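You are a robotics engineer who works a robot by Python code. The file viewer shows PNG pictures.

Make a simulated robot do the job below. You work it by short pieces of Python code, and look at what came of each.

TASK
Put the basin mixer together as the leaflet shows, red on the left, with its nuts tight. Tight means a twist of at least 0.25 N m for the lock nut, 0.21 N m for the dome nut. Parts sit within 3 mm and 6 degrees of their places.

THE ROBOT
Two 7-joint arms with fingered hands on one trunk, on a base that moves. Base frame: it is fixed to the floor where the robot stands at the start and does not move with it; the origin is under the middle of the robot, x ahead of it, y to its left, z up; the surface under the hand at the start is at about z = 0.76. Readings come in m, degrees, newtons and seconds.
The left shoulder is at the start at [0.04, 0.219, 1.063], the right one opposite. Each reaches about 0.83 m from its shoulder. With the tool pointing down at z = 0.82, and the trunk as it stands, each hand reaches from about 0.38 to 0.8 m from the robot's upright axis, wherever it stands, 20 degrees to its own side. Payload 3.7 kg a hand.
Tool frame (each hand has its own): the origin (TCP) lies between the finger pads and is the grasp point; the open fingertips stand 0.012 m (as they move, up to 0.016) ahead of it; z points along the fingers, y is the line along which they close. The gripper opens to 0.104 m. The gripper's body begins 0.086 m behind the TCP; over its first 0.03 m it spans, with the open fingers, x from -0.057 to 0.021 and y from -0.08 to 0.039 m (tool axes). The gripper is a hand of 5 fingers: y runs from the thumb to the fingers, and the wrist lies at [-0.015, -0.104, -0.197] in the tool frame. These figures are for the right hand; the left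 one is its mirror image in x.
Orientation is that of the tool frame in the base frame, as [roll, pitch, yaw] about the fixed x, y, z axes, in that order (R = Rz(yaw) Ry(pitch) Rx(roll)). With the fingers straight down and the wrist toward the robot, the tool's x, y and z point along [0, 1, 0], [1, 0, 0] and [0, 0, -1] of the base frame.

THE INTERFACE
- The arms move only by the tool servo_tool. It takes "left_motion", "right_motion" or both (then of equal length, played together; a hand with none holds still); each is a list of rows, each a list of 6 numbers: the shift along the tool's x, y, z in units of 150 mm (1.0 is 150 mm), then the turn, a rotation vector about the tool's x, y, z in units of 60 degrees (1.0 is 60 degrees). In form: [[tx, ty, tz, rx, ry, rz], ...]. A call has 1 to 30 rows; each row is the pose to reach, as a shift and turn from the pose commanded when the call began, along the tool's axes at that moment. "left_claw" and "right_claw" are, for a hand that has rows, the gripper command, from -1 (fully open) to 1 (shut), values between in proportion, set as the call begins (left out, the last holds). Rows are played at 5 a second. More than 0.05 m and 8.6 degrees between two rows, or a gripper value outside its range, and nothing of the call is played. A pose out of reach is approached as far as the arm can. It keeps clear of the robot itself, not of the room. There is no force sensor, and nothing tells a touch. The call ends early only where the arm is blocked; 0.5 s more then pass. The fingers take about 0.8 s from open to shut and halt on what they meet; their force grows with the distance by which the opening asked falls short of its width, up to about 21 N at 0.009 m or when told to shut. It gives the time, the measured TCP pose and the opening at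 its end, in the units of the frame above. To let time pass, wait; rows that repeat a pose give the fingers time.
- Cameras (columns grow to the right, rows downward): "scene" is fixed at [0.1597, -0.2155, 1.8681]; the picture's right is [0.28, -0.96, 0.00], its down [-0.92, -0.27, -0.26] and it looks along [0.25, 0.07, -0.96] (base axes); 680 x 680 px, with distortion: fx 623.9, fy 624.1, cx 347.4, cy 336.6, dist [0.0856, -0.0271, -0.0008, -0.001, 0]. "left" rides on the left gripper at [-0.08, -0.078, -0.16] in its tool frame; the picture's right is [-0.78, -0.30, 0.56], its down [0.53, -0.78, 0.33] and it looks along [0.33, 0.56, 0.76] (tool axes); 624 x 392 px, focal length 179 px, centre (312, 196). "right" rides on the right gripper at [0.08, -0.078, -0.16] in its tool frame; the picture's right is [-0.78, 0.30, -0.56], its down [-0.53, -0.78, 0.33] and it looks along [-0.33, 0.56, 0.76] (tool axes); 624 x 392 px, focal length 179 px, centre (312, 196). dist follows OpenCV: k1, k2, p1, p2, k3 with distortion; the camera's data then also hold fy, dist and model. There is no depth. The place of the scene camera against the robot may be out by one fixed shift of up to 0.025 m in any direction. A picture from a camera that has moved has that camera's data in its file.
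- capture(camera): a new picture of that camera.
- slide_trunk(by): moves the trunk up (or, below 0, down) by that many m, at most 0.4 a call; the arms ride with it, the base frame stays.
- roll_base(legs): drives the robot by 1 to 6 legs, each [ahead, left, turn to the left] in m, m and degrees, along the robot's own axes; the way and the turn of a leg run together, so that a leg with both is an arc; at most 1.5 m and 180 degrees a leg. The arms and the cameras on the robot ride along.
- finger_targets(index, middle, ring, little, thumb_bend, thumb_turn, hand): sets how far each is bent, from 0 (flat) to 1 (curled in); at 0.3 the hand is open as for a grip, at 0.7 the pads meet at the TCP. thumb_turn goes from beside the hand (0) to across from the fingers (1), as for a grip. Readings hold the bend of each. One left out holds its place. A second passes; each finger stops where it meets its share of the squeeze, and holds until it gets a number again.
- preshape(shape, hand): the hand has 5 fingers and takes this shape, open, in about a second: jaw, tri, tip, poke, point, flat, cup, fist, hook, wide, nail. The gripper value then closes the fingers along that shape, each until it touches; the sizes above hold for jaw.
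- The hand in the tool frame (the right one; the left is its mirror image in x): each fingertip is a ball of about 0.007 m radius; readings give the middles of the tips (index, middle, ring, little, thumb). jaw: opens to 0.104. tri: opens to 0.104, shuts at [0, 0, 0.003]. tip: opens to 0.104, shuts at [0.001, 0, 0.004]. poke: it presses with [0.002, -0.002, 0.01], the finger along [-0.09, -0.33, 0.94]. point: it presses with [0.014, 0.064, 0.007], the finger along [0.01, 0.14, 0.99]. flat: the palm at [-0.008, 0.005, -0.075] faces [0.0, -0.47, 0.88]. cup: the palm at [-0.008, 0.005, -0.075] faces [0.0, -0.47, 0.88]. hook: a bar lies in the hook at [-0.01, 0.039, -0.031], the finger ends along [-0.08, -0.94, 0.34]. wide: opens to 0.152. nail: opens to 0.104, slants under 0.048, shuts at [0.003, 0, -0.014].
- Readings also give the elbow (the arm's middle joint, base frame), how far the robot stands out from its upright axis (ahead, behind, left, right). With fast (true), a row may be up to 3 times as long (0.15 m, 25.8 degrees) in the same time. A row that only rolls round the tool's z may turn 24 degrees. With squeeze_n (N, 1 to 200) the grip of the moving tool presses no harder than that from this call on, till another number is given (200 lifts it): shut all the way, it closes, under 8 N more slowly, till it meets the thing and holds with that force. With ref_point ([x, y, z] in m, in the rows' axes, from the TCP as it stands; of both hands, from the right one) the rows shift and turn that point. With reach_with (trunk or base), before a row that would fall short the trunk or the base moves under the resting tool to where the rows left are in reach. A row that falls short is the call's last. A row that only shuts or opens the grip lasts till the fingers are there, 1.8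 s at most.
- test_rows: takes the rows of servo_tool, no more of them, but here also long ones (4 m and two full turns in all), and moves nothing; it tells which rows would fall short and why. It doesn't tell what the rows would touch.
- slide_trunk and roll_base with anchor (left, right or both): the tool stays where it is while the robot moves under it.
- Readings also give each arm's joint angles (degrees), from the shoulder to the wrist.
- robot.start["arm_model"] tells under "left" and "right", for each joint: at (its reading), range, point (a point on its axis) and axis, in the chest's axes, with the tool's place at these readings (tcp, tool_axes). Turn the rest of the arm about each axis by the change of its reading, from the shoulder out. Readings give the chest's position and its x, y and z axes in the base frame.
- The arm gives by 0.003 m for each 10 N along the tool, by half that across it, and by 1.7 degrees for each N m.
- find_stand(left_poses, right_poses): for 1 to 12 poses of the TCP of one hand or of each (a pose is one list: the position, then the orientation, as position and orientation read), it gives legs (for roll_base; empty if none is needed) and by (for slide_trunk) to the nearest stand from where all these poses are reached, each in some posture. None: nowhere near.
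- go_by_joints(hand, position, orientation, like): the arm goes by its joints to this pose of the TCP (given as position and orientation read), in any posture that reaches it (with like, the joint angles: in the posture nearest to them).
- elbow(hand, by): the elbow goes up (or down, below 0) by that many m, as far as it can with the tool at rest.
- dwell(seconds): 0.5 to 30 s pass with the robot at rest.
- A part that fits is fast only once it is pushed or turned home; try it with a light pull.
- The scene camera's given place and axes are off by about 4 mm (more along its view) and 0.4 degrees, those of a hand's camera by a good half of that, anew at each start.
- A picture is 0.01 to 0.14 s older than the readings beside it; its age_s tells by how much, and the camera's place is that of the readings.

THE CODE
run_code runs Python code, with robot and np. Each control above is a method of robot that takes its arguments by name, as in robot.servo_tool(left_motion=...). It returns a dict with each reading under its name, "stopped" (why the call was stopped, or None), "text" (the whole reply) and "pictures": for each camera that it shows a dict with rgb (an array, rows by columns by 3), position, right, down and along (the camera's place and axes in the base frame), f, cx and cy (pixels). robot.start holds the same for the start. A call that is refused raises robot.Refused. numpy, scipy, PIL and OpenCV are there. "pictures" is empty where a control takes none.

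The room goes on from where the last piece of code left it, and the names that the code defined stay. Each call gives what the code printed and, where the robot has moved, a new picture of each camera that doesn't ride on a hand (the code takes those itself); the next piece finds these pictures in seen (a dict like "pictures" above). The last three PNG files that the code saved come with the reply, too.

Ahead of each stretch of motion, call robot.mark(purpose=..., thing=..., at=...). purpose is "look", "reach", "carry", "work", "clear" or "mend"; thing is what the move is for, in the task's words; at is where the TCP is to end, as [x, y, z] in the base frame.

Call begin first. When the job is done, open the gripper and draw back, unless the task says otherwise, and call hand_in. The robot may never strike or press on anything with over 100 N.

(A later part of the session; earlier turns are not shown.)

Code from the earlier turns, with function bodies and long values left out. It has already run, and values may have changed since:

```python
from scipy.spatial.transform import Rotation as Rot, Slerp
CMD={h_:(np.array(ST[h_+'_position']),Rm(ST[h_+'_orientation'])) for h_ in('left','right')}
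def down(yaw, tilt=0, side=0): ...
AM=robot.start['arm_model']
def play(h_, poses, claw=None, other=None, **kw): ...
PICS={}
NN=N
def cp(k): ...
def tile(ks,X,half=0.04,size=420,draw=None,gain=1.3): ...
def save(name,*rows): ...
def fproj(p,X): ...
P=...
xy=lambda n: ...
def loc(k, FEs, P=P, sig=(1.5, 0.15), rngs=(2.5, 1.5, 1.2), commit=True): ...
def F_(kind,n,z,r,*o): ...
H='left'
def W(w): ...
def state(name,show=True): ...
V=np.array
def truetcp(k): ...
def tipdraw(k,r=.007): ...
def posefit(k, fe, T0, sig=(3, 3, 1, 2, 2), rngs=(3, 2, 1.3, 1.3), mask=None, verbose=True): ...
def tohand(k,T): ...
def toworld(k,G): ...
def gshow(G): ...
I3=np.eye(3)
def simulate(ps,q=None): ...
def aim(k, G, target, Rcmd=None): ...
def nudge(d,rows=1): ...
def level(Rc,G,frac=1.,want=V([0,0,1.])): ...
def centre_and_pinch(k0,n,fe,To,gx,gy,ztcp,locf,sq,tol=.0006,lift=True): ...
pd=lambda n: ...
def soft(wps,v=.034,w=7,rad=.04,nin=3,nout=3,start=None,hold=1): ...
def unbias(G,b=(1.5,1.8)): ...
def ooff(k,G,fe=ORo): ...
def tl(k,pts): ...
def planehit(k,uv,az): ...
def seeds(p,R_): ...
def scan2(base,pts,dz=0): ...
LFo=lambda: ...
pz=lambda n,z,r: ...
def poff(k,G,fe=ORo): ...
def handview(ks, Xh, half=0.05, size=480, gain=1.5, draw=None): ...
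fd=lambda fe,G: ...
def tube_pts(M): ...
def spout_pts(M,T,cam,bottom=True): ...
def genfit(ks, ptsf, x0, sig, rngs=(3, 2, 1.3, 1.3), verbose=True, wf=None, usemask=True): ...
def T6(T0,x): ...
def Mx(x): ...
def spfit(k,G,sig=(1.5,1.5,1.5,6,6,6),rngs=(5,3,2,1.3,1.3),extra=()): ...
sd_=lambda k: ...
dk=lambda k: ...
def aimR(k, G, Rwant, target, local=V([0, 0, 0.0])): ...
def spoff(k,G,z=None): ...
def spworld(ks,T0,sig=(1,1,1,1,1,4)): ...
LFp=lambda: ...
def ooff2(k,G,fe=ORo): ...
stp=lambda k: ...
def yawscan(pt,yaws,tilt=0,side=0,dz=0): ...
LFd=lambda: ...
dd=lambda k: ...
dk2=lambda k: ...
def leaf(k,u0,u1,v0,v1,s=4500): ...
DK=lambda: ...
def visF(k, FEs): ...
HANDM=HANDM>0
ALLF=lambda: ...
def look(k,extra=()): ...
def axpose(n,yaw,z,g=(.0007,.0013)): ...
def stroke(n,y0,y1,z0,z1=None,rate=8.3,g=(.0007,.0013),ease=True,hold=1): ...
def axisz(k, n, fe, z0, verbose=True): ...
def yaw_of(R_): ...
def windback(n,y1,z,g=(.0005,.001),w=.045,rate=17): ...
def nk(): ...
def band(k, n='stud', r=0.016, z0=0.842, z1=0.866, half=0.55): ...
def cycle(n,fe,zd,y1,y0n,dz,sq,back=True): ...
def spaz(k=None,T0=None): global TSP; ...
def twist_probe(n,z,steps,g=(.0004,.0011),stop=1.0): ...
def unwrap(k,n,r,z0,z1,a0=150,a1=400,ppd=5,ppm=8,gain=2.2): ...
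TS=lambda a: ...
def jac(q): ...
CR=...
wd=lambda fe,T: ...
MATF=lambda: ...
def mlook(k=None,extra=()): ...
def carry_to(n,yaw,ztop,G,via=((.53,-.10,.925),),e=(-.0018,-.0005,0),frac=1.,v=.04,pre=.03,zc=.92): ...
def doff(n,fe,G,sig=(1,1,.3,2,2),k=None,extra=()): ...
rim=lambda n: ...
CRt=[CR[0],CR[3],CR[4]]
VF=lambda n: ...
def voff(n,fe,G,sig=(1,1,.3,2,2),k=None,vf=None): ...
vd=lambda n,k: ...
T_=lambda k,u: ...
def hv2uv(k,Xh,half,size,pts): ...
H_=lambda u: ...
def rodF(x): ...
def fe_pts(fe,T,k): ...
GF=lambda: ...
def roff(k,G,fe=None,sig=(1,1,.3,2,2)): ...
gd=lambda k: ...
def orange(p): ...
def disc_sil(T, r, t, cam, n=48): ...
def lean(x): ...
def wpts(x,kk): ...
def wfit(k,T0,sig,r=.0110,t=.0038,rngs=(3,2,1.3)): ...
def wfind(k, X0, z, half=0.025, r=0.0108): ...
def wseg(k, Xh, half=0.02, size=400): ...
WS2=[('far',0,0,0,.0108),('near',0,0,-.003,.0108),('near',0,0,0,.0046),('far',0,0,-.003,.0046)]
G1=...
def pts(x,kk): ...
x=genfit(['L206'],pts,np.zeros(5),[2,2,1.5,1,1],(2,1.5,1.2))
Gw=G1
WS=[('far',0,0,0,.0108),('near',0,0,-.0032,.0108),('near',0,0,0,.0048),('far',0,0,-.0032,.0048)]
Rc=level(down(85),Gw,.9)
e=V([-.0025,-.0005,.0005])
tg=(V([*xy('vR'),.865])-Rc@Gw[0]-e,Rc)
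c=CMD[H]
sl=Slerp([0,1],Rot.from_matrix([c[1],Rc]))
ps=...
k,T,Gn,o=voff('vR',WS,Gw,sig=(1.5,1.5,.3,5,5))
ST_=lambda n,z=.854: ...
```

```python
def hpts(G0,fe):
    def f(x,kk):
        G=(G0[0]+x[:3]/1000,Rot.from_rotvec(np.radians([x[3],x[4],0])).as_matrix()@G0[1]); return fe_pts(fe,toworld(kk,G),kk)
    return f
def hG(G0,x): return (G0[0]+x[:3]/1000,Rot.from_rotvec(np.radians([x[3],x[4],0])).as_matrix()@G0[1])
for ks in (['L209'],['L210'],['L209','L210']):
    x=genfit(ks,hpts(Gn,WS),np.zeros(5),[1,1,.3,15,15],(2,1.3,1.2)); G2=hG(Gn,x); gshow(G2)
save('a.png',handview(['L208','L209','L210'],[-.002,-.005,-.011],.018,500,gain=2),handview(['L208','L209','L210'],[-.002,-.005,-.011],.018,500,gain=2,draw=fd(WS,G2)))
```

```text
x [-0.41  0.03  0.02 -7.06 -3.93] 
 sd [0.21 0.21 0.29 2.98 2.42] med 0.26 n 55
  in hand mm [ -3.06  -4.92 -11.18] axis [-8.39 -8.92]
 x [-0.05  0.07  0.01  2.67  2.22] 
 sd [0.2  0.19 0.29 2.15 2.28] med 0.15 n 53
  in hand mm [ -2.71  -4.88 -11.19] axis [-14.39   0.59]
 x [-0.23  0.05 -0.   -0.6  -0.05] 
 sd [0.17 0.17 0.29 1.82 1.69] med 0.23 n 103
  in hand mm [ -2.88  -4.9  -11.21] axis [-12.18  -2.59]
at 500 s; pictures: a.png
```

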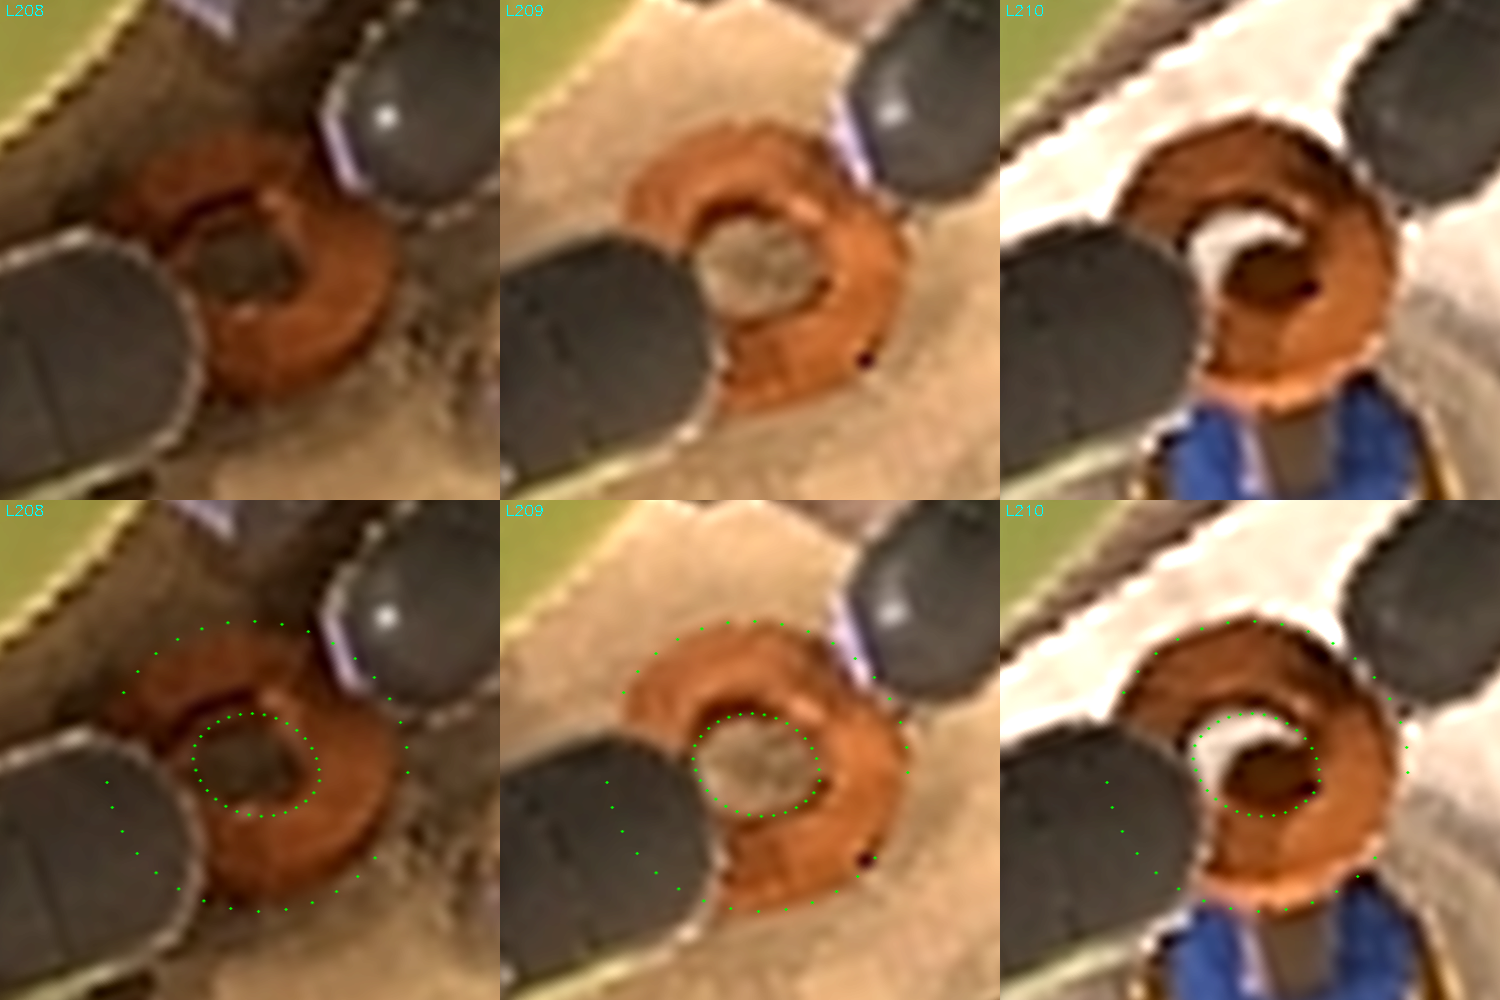

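```python
def Gfrom(p_mm,ax):
    a=V([np.radians(ax[0]),np.radians(ax[1]),0]); a[2]=-np.sqrt(1-a[0]**2-a[1]**2); R0=np.diag([1,-1,-1.]); v=np.cross(R0[:,2],a); s=np.linalg.norm(v)
    return (V(p_mm)/1000,Rot.from_rotvec(v/(s+1e-12)*np.arcsin(s)).as_matrix()@R0)
Gw=Gfrom([-2.85,-4.9,-11.2],(-11,-3.5)); gshow(Gw)
Rc=level(CMD[H][1],Gw,1.); tg=aim(k,Gw,[*xy('vR'),.8592],Rc); print(tg[0]-CMD[H][0])
ps=soft([tg],v=.004,w=3,nin=0,nout=1); simulate(ps); play(H,ps)
k,T,Gn,o=voff('vR',WS,Gw,sig=(1,1,.2,2,2))
save('a.png',handview([k],[-.002,-.005,.005],.035,700,draw=lambda kk: fd(WS,Gn)(kk)+vd('vR',kk)+ST_('vR')))
```

```text
in hand mm [ -2.85  -4.9  -11.2 ] axis [-11.   -3.5]
[-0.0001  0.0025 -0.0053]
sim: rows 5 margin 20.2 elbow ymax 0.205 end q [  96.   74. -119.  123. -127.   95.  -24.] [0.2515 0.2014 1.1497]
left t 501.3 at [0.4451 0.0492 0.847 ] err mm [-2.   0.3 -0.2] rot [-0.2 -0.1 -0.1] w 0.0137 elb [0.2445, 0.2019, 1.1485] q [96.0, 74.9, -119.1, 123.7, -127.1, 94.7, -23.8]
L211 pose corr [ 0.18 -1.02  0.11  0.   -0.    0.  ] rms 1.24
 fit L211 d [-0.   -0.19 -0.01  0.04  1.63] sd [0.14 0.16 0.2  1.54 1.61] med 0.27 n 53
  in hand mm [ -2.87  -5.09 -11.17] axis [-12.59  -3.36]
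  L211 off [  0.5   1.1 857.9] tilt [1.5 0.1] err [-0.6 -0.9 -1.1] 0.0137
at 501 s; pictures: scene, a.png
```

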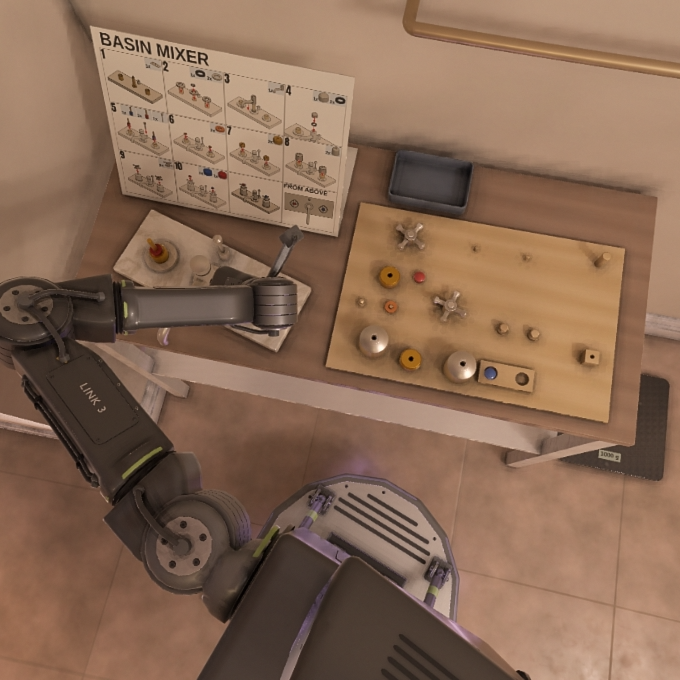

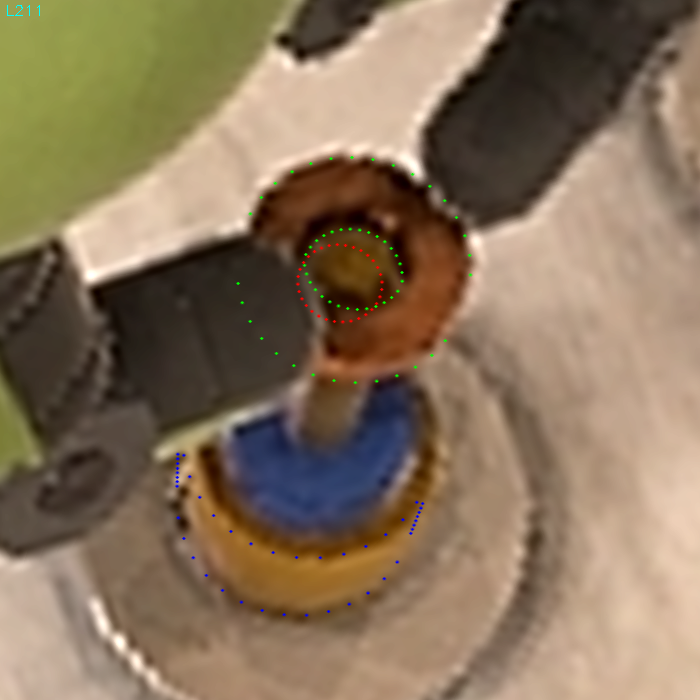

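```python
nudge([-.0001,-.0002,-.004],3)
k,T,Gn,o=voff('vR',WS,Gw,sig=(1,1,.5,3,3))
save('a.png',handview(['L211',k],[-.002,-.005,.0],.035,600,draw=lambda kk: ST_('vR')))
```

```text
left t 502.3 at [0.4441 0.0473 0.8441] err mm [-2.9 -1.4  0.9] rot [-0.2 -0.1 -0.1] w 0.0137 elb [0.2478, 0.2015, 1.1502] q [95.5, 74.5, -119.3, 123.6, -127.3, 94.4, -23.3]
L212 pose corr [ 0.14 -1.81  0.48 -0.   -0.    0.  ] rms 1.43
 fit L212 d [-0.16 -0.02 -0.11  1.45  1.26] sd [0.18 0.25 0.47 2.17 2.25] med 0.38 n 53
  in hand mm [ -2.67  -4.93 -11.12] axis [-12.36  -4.81]
  L212 off [ -0.4  -0.7 855.9] tilt [ 1.2 -1.2] err [-1.2 -2.7  1. ] 0.0137
at 502 s; pictures: scene, a.png
```

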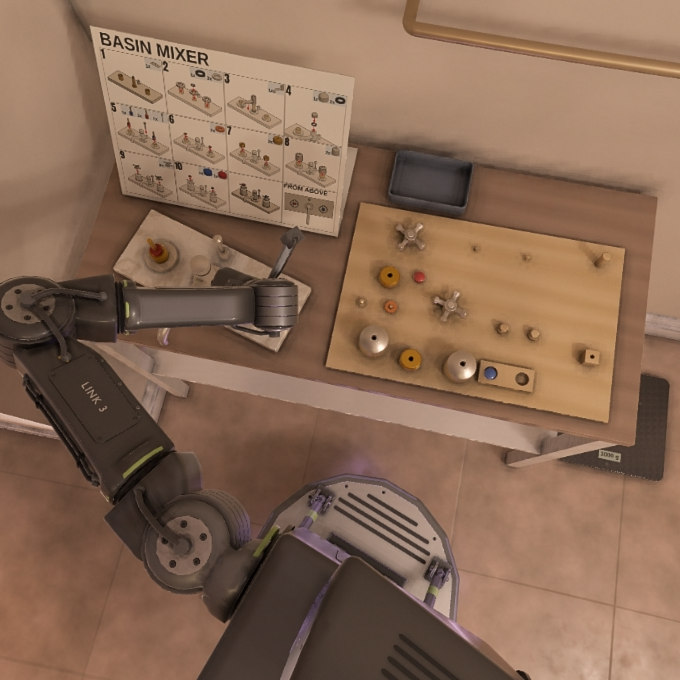

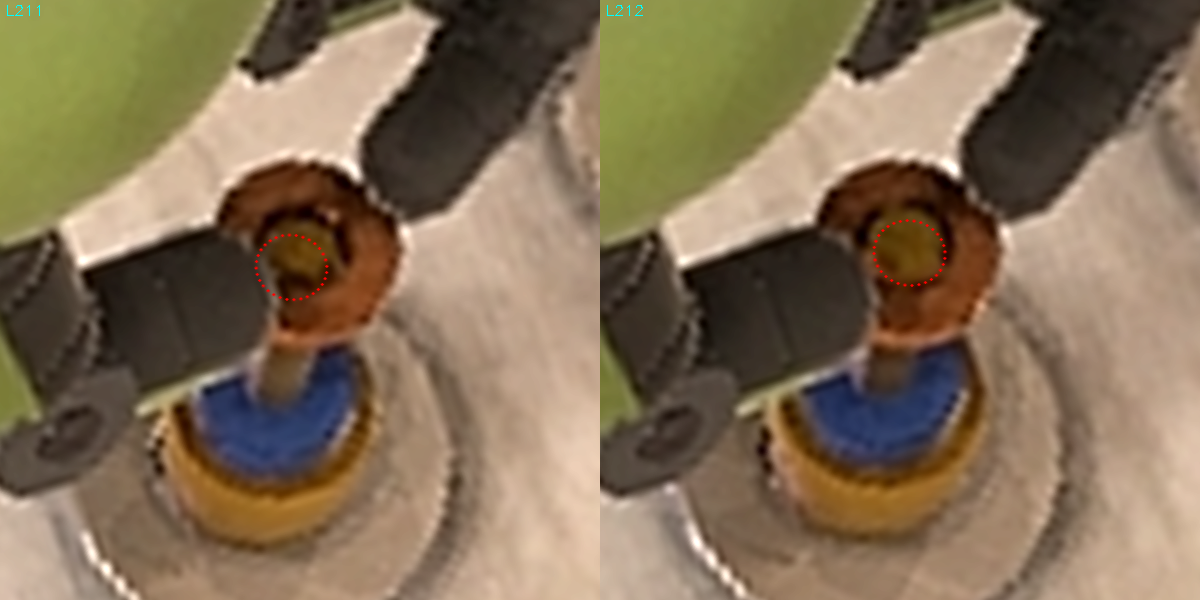

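```python
c=CMD[H]; tg=(c[0]+[.0003,.0006,-.0372],c[1])
robot.mark(purpose='carry',thing='washer',at=tg[0].round(4).tolist())
play(H,soft([tg],v=.007,nin=2,nout=2,hold=0))
k,T,Gn,o=voff('vR',WS,Gw,sig=(1,1,1,3,3))
save('a.png',handview(['L212',k],[-.002,-.005,-.01],.04,600,draw=lambda kk: ST_('vR')+vd('vR',kk)))
```

```text
left t 504.2 at [0.4459 0.0484 0.81  ] err mm [-1.4 -0.9  4. ] rot [-0.3 -0.4  0. ] w 0.0144 elb [0.2599, 0.1927, 1.1385] q [90.5, 72.2, -120.8, 120.5, -130.7, 89.9, -20.2]
L213 pose corr [ 0.38  0.55  0.11  0.   -0.   -0.  ] rms 1.0
 fit L213 d [-0.15  0.47  0.36  1.21 -0.14] sd [0.23 0.36 0.83 2.23 2.19] med 0.24 n 47
  in hand mm [ -2.73  -4.47 -11.62] axis [-10.97  -4.71]
  L213 off [  1.1   1.7 821.2] tilt [-0.4 -1. ] err [-0.  -1.4  3. ] 0.0144
at 505 s; pictures: scene, a.png
```

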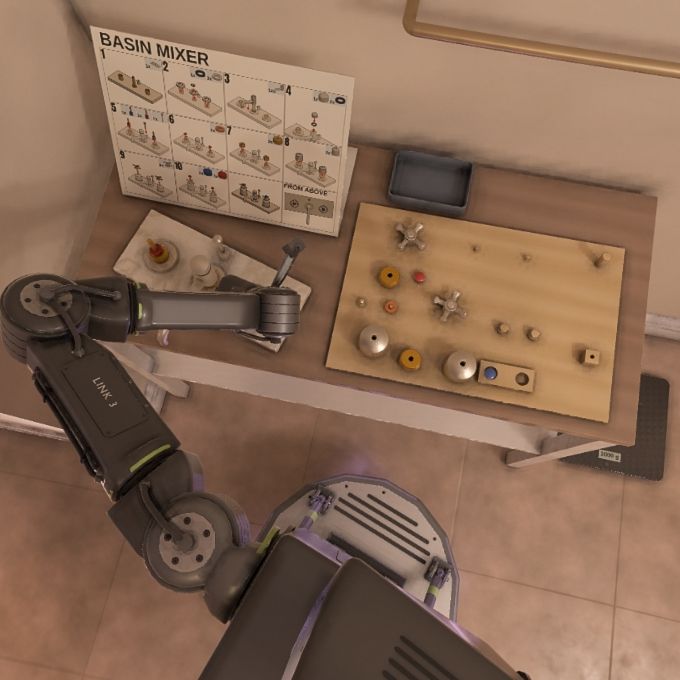

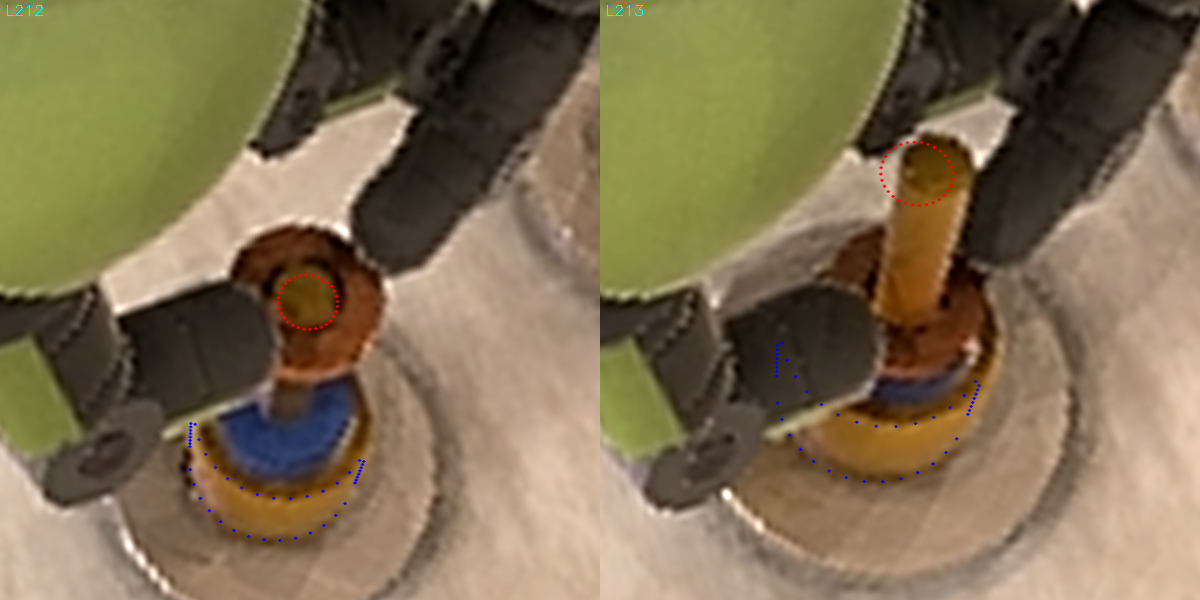

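```python
c=CMD[H]
robot.mark(purpose='clear',thing='washer',at=(c[0]+[0,0,.003]).round(4).tolist())
play(H,[(c[0]+[0,0,.002],c[1]),(c[0]+[0,0,.003],c[1]),(c[0]+[0,0,.004],c[1])],claw=W(.04),squeeze_n=200)
k=nk(); state(k,False); NN[k]=np.zeros(6); loc(k,VF('vR'),sig=(3,.05),rngs=(3,2,1.2))
zw=axisz(k,'vR',WS[:2],.818)
save('a.png',handview(['L213',k],[-.002,-.005,-.01],.04,600,draw=lambda kk: ST_('vR')+vd('vR',kk)+wd(WS[:2],(V([*xy('vR'),zw]),I3))(kk)))
```

```text
left t 505.9 at [0.4439 0.0506 0.8104] err mm [-3.4  1.3  0.4] rot [-0.3 -0.  -0.1] w 0.0411 elb [0.2554, 0.1973, 1.1437] q [90.7, 72.6, -120.6, 120.7, -130.5, 90.3, -20.6]
L214 pose corr [ 0.2  -0.63 -0.17  0.   -0.    0.  ] rms 1.06
  height L214 823.58 [0.01 0.  ]
at 506 s; pictures: scene, a.png
```

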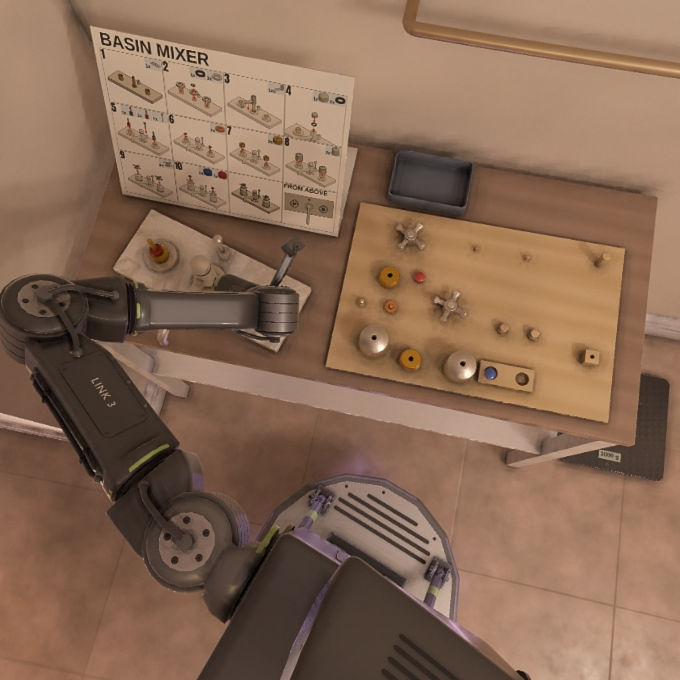

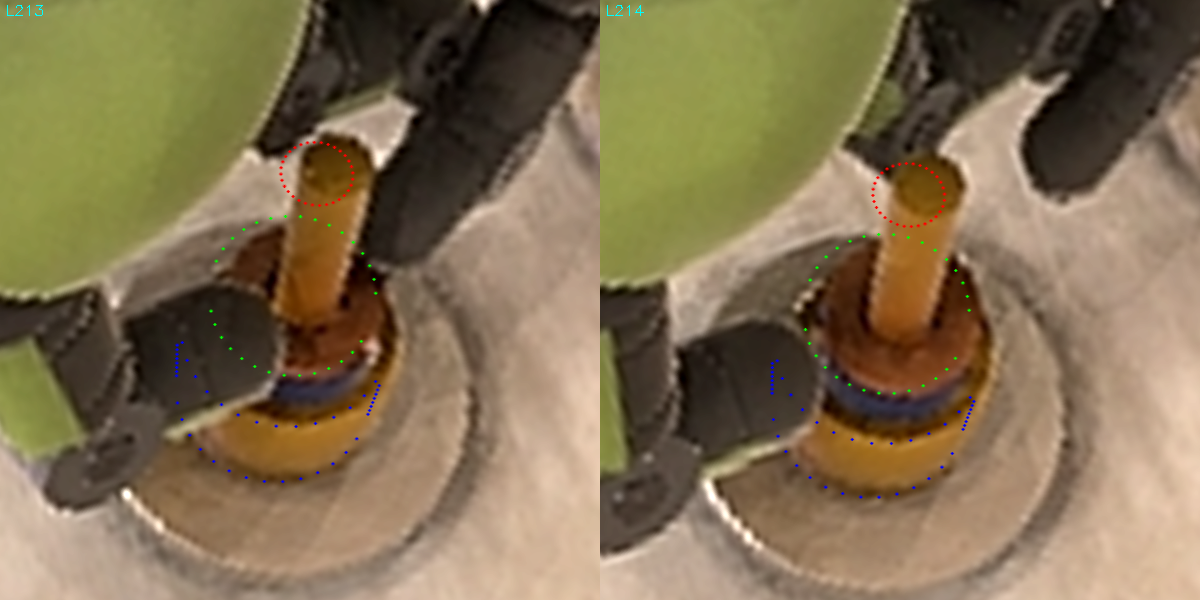

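```python
print(CR,CRt)
vf2=lambda n:[F_('near',n,'v_zb','v_ro'),F_('near',n,'v_zt','v_rt'),F_('all',n,.7835,.029)]
NN['L214']=np.zeros(6); NN['L213']=np.zeros(6)
for kk in ['L210','L211','L212','L213','L214']: print(kk,NN[kk].round(2),cp(kk)['position'])
X=V([*xy('vR'),.818])
save('a.png',tile(['L211','L212','L214'],X,.03,520,gain=1.6),tile(['L211','L212','L214'],X,.03,520,gain=1.6,draw=[(pz('vR',.811,.0145),(0,0,255)),(pz('vR',.8145,.01055),(0,255,0))]))
```

```text
[('all', 0, 0, 0, 0.010555950236856838), ('cyl', 0, 0, -0.02, 0.010555950236856838, -0.003), ('near', 0, 0, -0.024585595117100678, 0.010555950236856838), ('cyl', 0, 0, 0.009, 0.004028236975119761, 0.034), ('far', 0, 0, 0.03945552441700628, 0.004028236975119761)] [('all', 0, 0, 0, 0.010555950236856838), ('cyl', 0, 0, 0.009, 0.004028236975119761, 0.034), ('far', 0, 0, 0.03945552441700628, 0.004028236975119761)]
L210 [ 0.1  -2.05  0.97 -0.   -0.    0.  ] [ 0.5048 -0.0118  1.0296]
L211 [ 0.18 -1.02  0.11  0.   -0.    0.  ] [ 0.4858 -0.0239  1.0227]
L212 [ 0.14 -1.81  0.48 -0.   -0.    0.  ] [ 0.4853 -0.0255  1.0209]
L213 [0. 0. 0. 0. 0. 0.] [ 0.4854 -0.0243  0.9858]
L214 [0. 0. 0. 0. 0. 0.] [ 0.4855 -0.0214  0.9877]
at 506 s; pictures: a.png
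```

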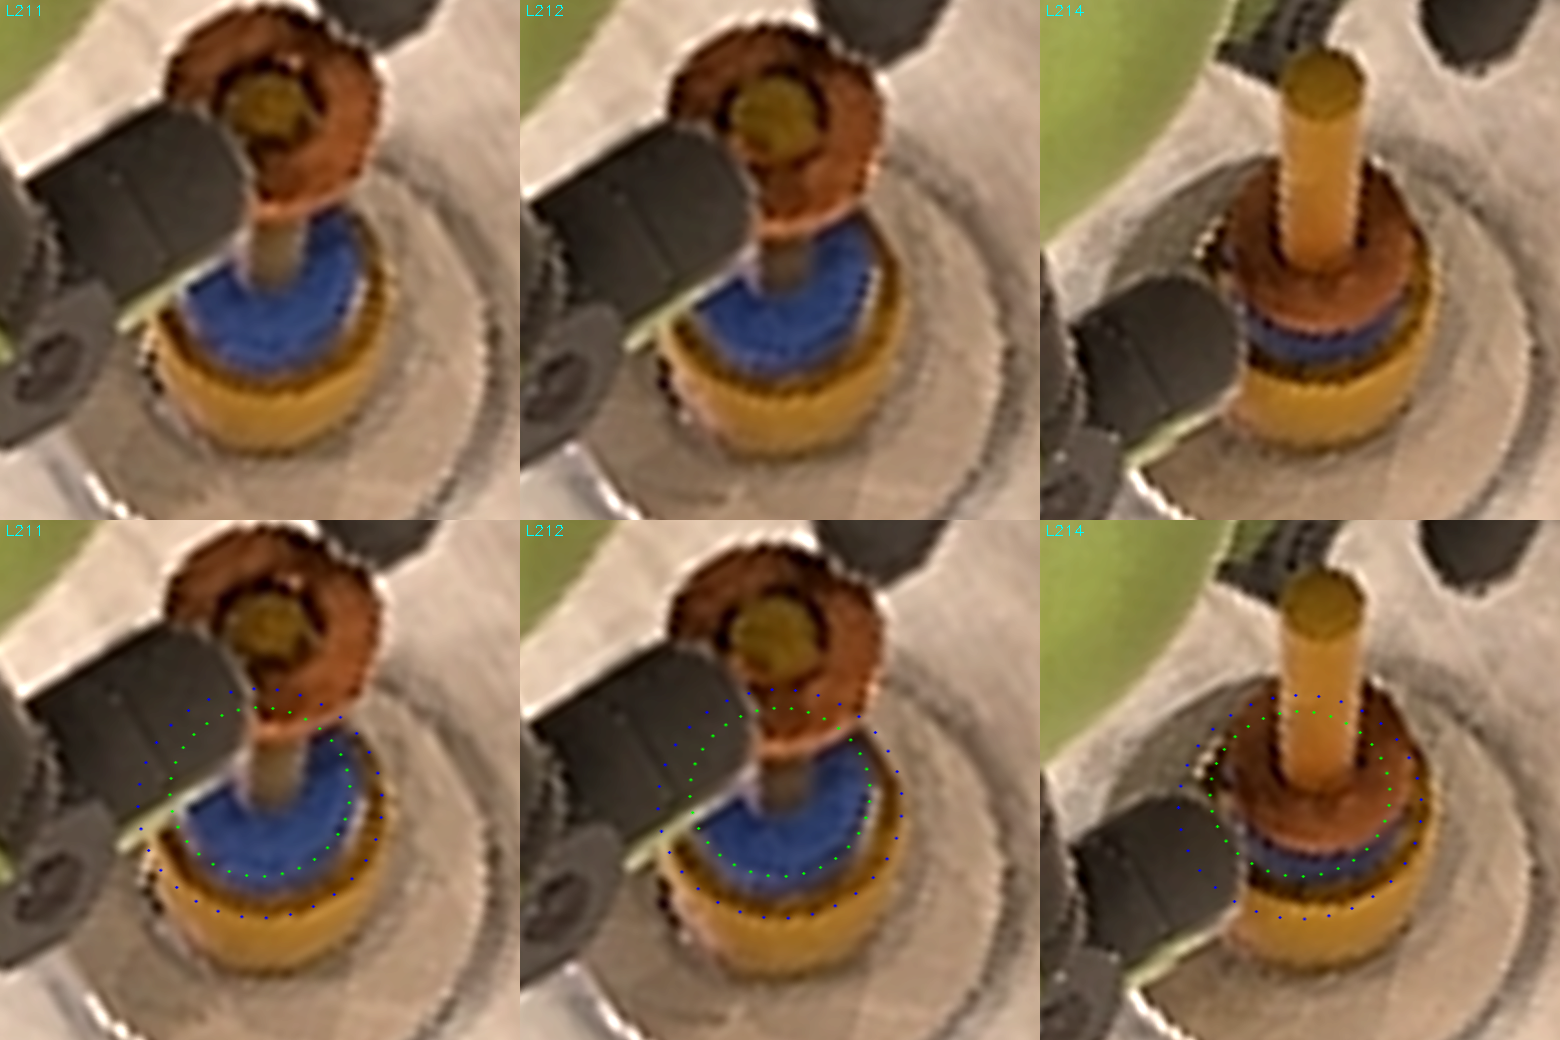

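```python
k='L214'
NN[k]=V([-1.5,-1.5,0,0,0,0.])
def arcF(kind_a,n,z,r,k):
    c=cp(k)['position']; a0=np.arctan2(c[1]-P[n+'y'],c[0]-P[n+'x']); a=a0+np.radians(np.linspace(*kind_a)); u=np.c_[np.cos(a),np.sin(a),0*a]
    return V([*xy(n),z])+r*u,np.c_[-u[:,1],u[:,0],0*a]
def pts(x,kk):
    o=[]; sh=V([x[0],x[1],0])/1000
    for a_,z,r,d in [((-50,70,14),P['v_zb'],P['v_ro'],sh),((-50,120,16),.811,.0145,sh),((-45,90,14),.8145+x[2]/1000,.0108,sh+V([x[3],x[4],0])/1000),((90,150,6),.8177+x[2]/1000,.0108,sh+V([x[3],x[4],0])/1000),((210,260,6),.8177+x[2]/1000,.0108,sh+V([x[3],x[4],0])/1000),((0,345,20),.854+x[5]/1000,.004,sh+V([x[3],x[4],0])/1000)]:
        Q,t=arcF(a_,'vR',z,r,kk); o.append((Q+d,t))
    return np.vstack([a for a,_ in o]),np.vstack([b for _,b in o])
NN[k]=np.zeros(6)
x=genfit([k],pts,V([0.5,2,3,0,0,0.]),[2,2,4,.4,.4,3],(2,1.5,1.2))
save('a.png',tile([k],X,.03,800,gain=1.6,draw=[(pts(x,k)[0],(0,255,0))]))
```

```text
x [0.56 2.11 4.41 0.5  0.15 1.83] 
 sd [0.16 0.19 0.89 0.23 0.32 0.68] med 0.19 n 73
at 506 s; pictures: a.png
```

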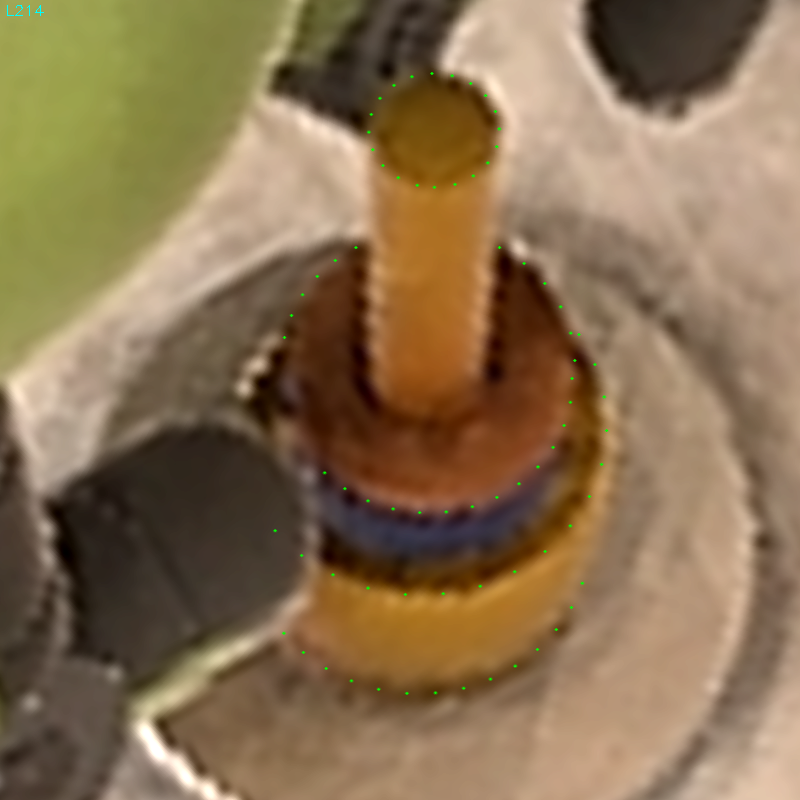

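```python
def best(X,n=8,tmax=1e9,tmin=0,minang=25):
    o=[]
    for kk,p in PICS.items():
        if p.get('cam')!='left' or 'st' not in p or not(tmin<=p['st']['time_s']<=tmax): continue
        c=cp(kk); d=V(X)-c['position']
        if d@V(c['along'])<=0: continue
        uv=fproj(c,V([X]))[0]
        if not(10<uv[0]<614 and 10<uv[1]<382) or HANDM[int(uv[1]),int(uv[0])]: continue
        r=np.linalg.norm(d); ca=d@V(c['along'])/r; ang=np.degrees(np.arccos(-d[2]/r))
        if ang<minang: continue
        o.append((round(r*ca**1.5*1000/179,2),kk,round(ang),p['st']['time_s']))
    return sorted(o)[:n]
b1=best([*xy('cB'),.797],12,tmax=430); print(b1)
b2=best([*xy('vR'),.817],12,tmin=440,tmax=499); print(b2)
save('a.png',tile([b[1] for b in b1[:4]],V([*xy('cB'),.80]),.04,400,gain=1.6),tile([b[1] for b in b2[:4]],V([*xy('vR'),.82]),.04,400,gain=1.6))
```

```text
[(np.float64(0.48), 'L25', 36, 48.2), (np.float64(0.49), 'L24', 35, 47.5), (np.float64(0.56), 'L23', 32, 46.2), (np.float64(0.58), 'L157', 42, 391.3), (np.float64(0.62), 'L22', 30, 45.1), (np.float64(0.68), 'L105', 40, 242.4), (np.float64(0.7), 'L104', 38, 240.7), (np.float64(0.71), 'L158', 43, 392.2), (np.float64(0.74), 'L126', 44, 292.1), (np.float64(0.76), 'L116', 34, 268.7), (np.float64(0.8), 'L26', 25, 50.9), (np.float64(0.81), 'L130', 45, 308.9)]
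[(np.float64(0.78), 'L191', 29, 460.9), (np.float64(0.79), 'L190', 29, 459.5), (np.float64(0.8), 'L189', 28, 458.4), (np.float64(0.85), 'L188', 27, 457.2), (np.float64(0.88), 'L187', 26, 455.8), (np.float64(0.93), 'L186', 26, 455.1), (np.float64(1.34), 'L201', 70, 485.8), (np.float64(1.35), 'L200', 70, 484.8), (np.float64(1.35), 'L204', 69, 491.2), (np.float64(1.36), 'L206', 70, 493.4), (np.float64(1.37), 'L203', 69, 489.6), (np.float64(1.37), 'L207', 70, 494.1)]
at 506 s; pictures: a.png
```

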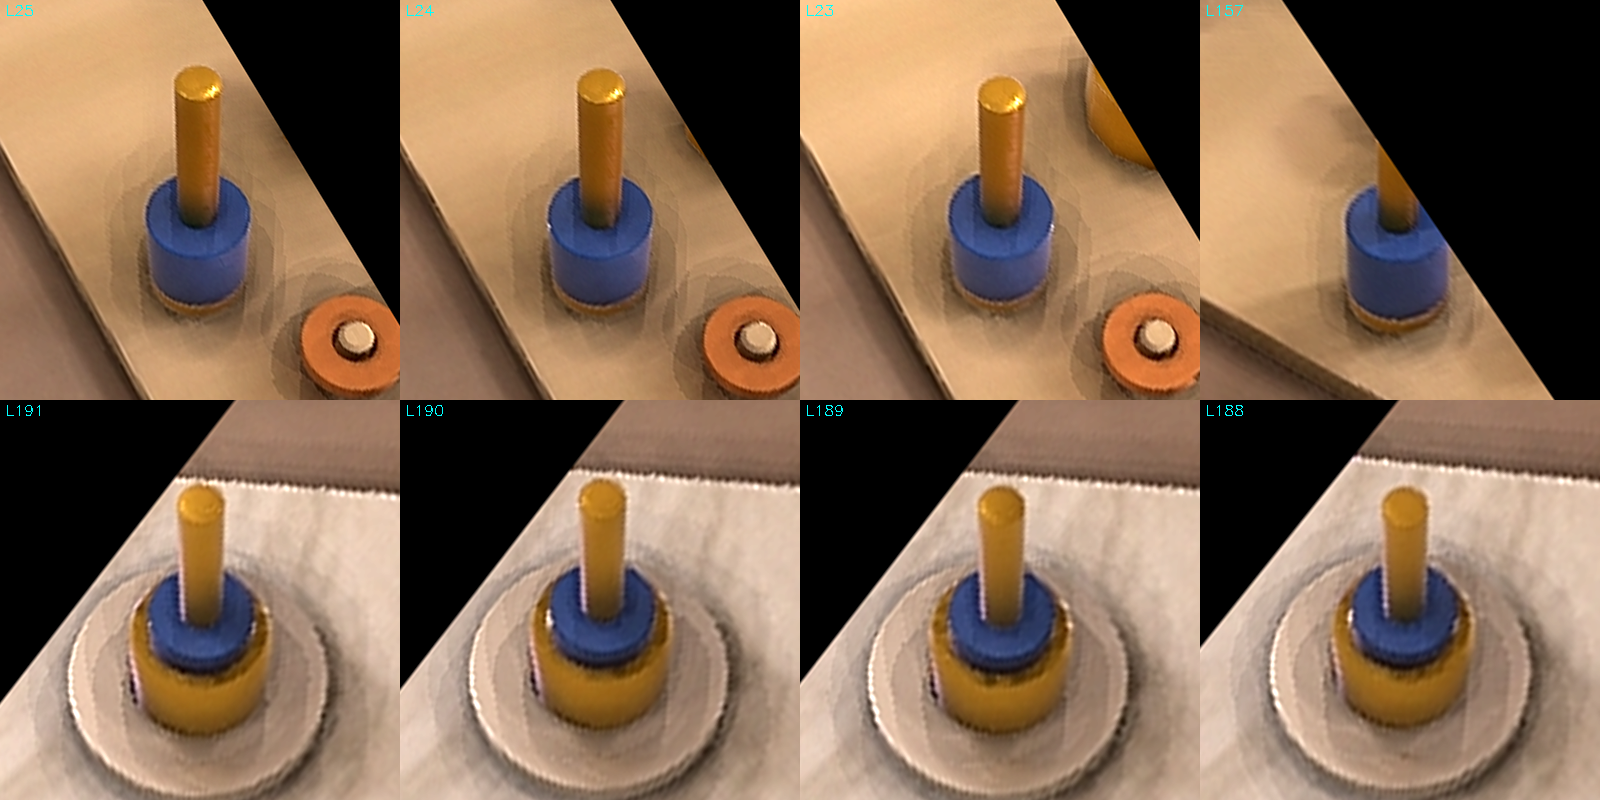

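```python
dr=[(pz('vR',.811,.0145),(0,0,255)),(pz('vR',.8145,.01055),(0,255,0)),(pz('vR',.854,.004),(255,0,0))]
ks=['L201','L204','L206','L209']
save('a.png',tile(ks,V([*xy('vR'),.825]),.045,400,gain=1.6),tile(ks,V([*xy('vR'),.825]),.045,400,gain=1.6,draw=dr),tile(['L191','L189','L186','L210'],V([*xy('vR'),.825]),.03,400,gain=1.6,draw=dr))
```

```text
at 506 s; pictures: a.png
```

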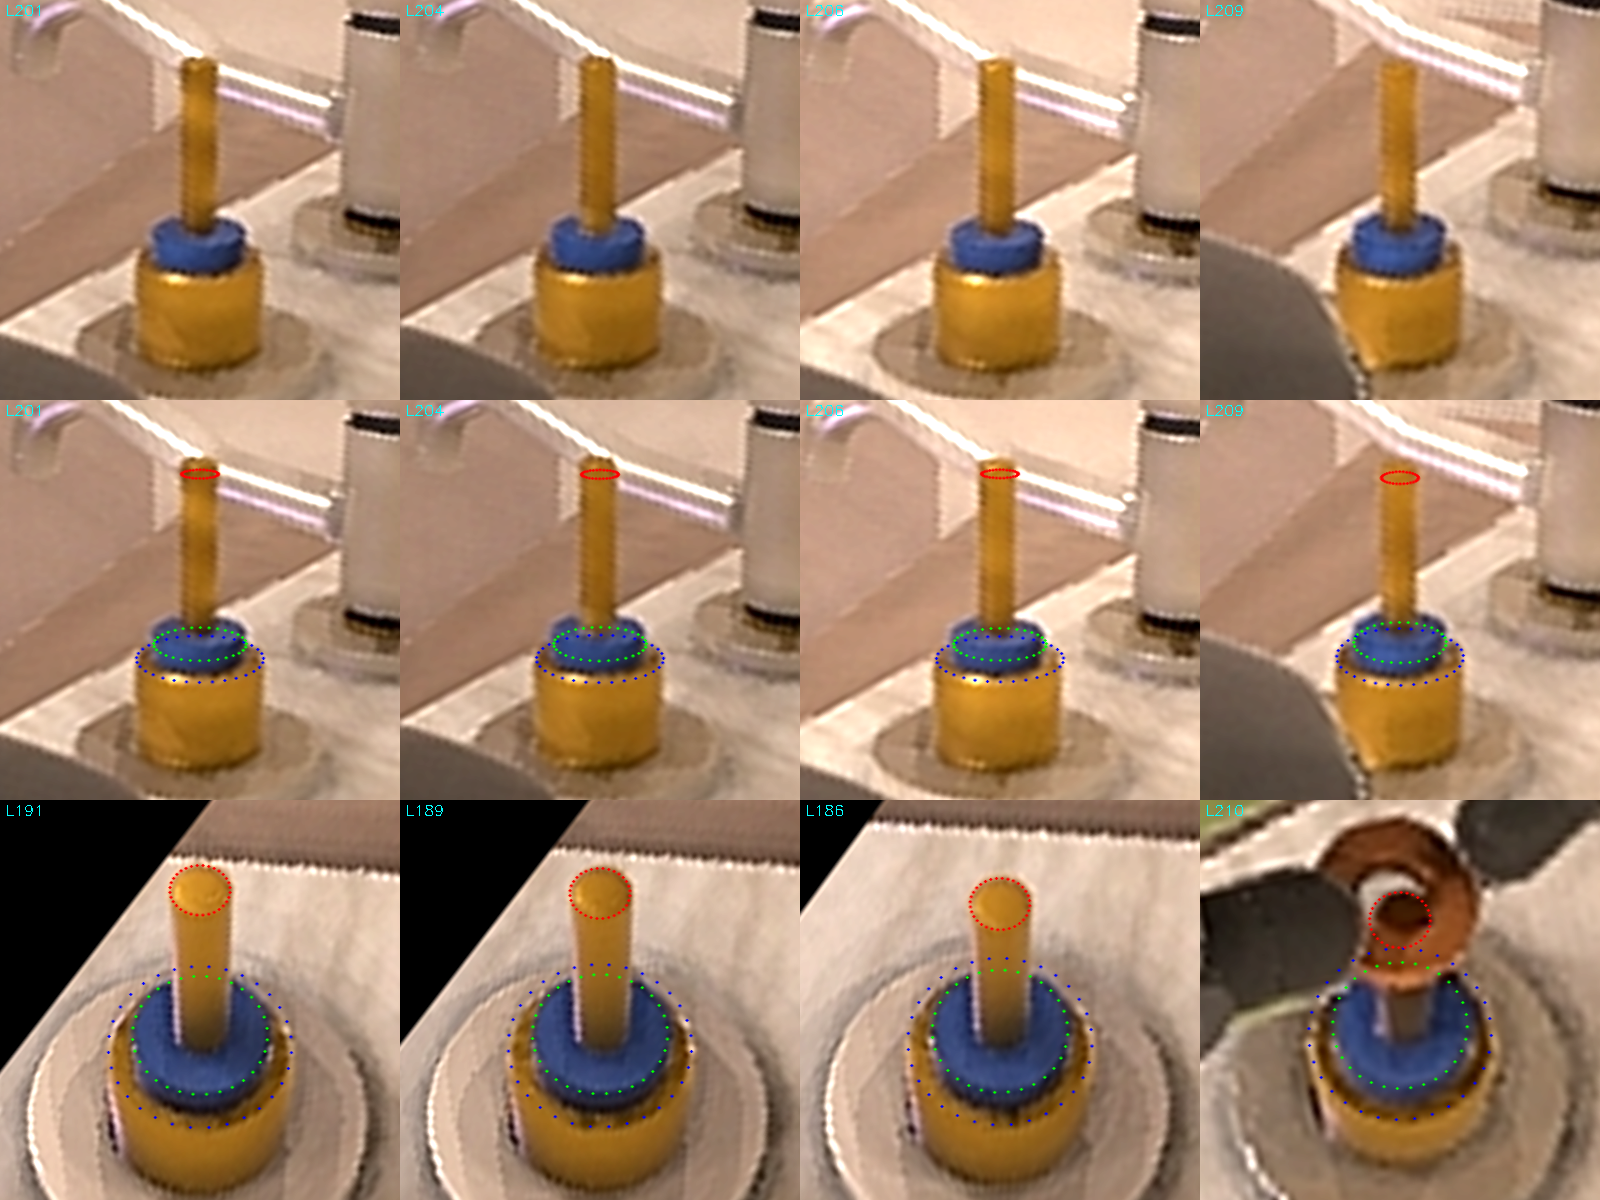

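```python
P['c_top']=.817
Rb=down(70); gB=V([-.0026,-.0025,0]); e=V([-.0025,-.0005,.0005])
tg=(V([*xy('wB'),.783])-Rb@gB-e,Rb); c=CMD[H]; sl=Slerp([0,1],Rot.from_matrix([c[1],Rb]))
ps=soft([(c[0]+[0.001,0,.068],c[1]),(V([.50,-.17,.85]),sl(.95).as_matrix()),(tg[0]+[0,0,.02],Rb),tg],v=.04,w=7,rad=.025,nin=1,nout=2)
simulate(ps); print(np.array([p for p,_ in ps]).round(3))
robot.mark(purpose='reach',thing='washer',at=tg[0].round(4).tolist())
play(H,ps,claw=W(.034))
k=mlook(); X=wfind(k,xy('wB'),.7815); print(X,tohand(k,(X,I3))[0]*1000)
dr=[(pz('vR',.811,.0145),(0,0,255)),(pz('vR',.817,.01055),(0,255,0)),(pz('vR',.8565,.004),(255,0,0))]
save('a.png',np.hstack([handview([k],[-.002,-.002,-.005],.045,600,draw=lambda kk: tipdraw(kk)+wd(WS,(X,I3))(kk)),tile([k],V([*xy('vR'),.825]),.045,600,gain=1.6)]))
```

```text
sim: rows 12 margin 12.3 elbow ymax 0.202 end q [  84.   25. -113.   86. -114.   97.  -29.] [ 0.3878 -0.0242  1.1077]
[[ 0.448  0.049  0.83 ]
 [ 0.449  0.047  0.865]
 [ 0.456  0.016  0.874]
 [ 0.464 -0.018  0.869]
 [ 0.473 -0.057  0.864]
 [ 0.481 -0.091  0.86 ]
 [ 0.49  -0.126  0.856]
 [ 0.498 -0.16   0.849]
 [ 0.508 -0.18   0.817]
 [ 0.512 -0.185  0.794]
 [ 0.512 -0.185  0.783]
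 [ 0.512 -0.185  0.783]]
left t 509.3 at [ 0.5091 -0.1841  0.7831] err mm [-2.7  0.6  0.6] rot [ 0.1 -0.   0.3] w 0.0351 elb [0.39, -0.0259, 1.1178] q [85.2, 24.9, -114.9, 88.1, -112.0, 95.7, -27.0]
L215 pose corr [-2.12 -0.39 -0.66 -0.01  0.01 -0.02] rms 1.13
  tcp [ 0.5088 -0.1848  0.7822] err [-2.9 -0.1 -0.3] n 2 w 0.0351 tips [[-2.2, 24.4, -13.8], [8.2, -3.7, -47.0], [-1.8, -25.6, -15.0]]
[ 0.5121 -0.1899  0.7815] [-4.789  -3.7236  0.6817]
at 509 s; pictures: scene, a.png
```

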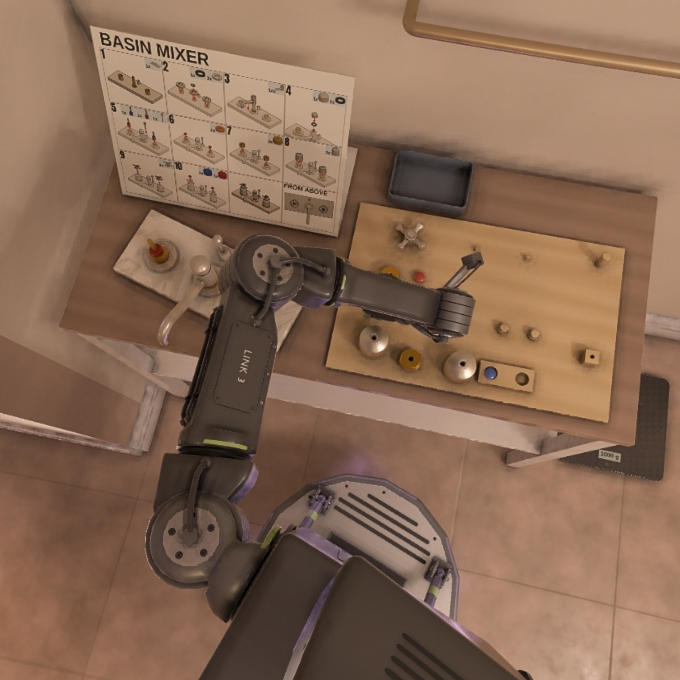

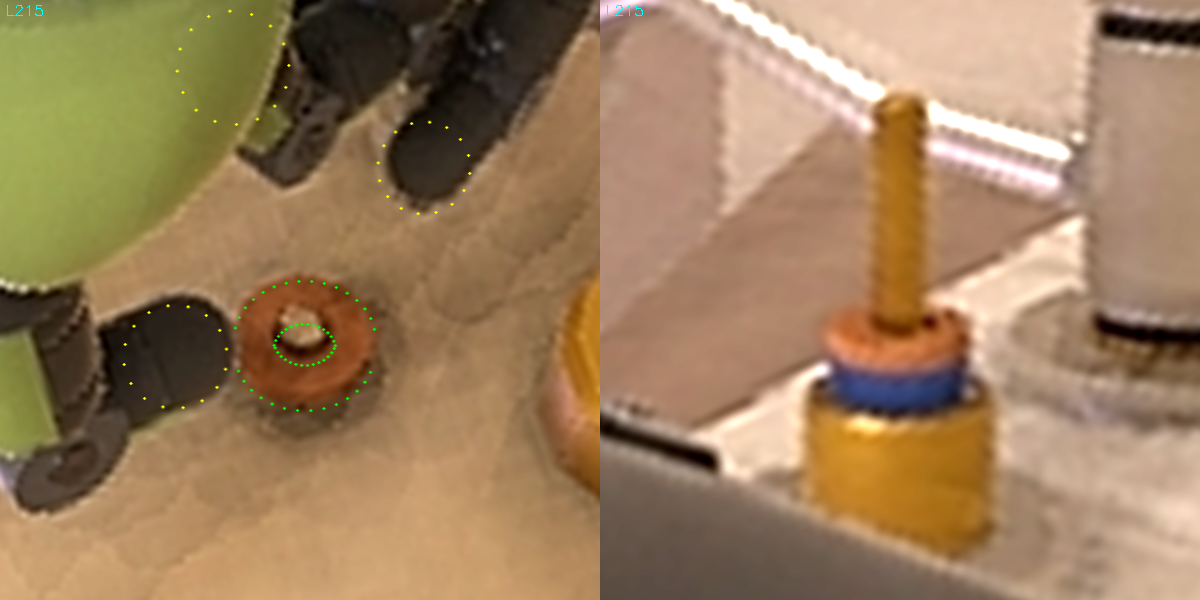

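```python
T=posefit(k,WS[:2],(V([*xy('wB'),.7815]),I3),sig=(2,2,.2,.5,.5)); print(T[0],tohand(k,T)[0]*1000)
Gt=(V([-.0025,-.002,-.012]),np.diag([1,-1,-1.]))
tg=aim(k,Gt,T[0]); print(tg[0]-CMD[H][0])
play(H,soft([tg],v=.006,nin=0,nout=1))
k=mlook(); T=posefit(k,WS[:2],T,sig=(2,2,.2,.5,.5)); print(T[0],tohand(k,T)[0]*1000)
save('a.png',handview([k],[-.002,-.002,-.012],.04,600,draw=lambda kk: tipdraw(kk)+wd(WS,T)(kk)))
```

```text
fit L215 d [ 0.06 -0.89 -0.02 -0.03 -0.12] sd [0.23 0.24 0.2  0.49 0.5 ] med 0.29 n 30
[ 0.5109 -0.1893  0.7815] [-3.4601 -3.5543  0.7028]
[ 0.0004 -0.0018 -0.0127]
left t 510.2 at [ 0.5094 -0.1858  0.7706] err mm [-2.8  0.7  0.8] rot [ 0.1 -0.   0.3] w 0.0351 elb [0.3869, -0.0311, 1.1104] q [83.8, 23.9, -115.3, 86.3, -112.7, 94.6, -27.0]
L216 pose corr [-1.16 -0.76 -0.45 -0.01  0.01 -0.  ] rms 0.97
  tcp [ 0.5096 -0.1864  0.7696] err [-2.5  0.  -0.2] n 2 w 0.0351 tips [[-2.2, 24.4, -13.8], [8.2, -3.7, -47.0], [-1.8, -25.6, -15.0]]
 fit L216 d [ 0.35  2.01 -0.03 -0.2  -0.19] sd [0.2  0.24 0.2  0.49 0.5 ] med 0.47 n 28
[ 0.5112 -0.1873  0.7814] [ -1.8237  -0.2744 -11.8544]
at 510 s; pictures: scene, a.png
```

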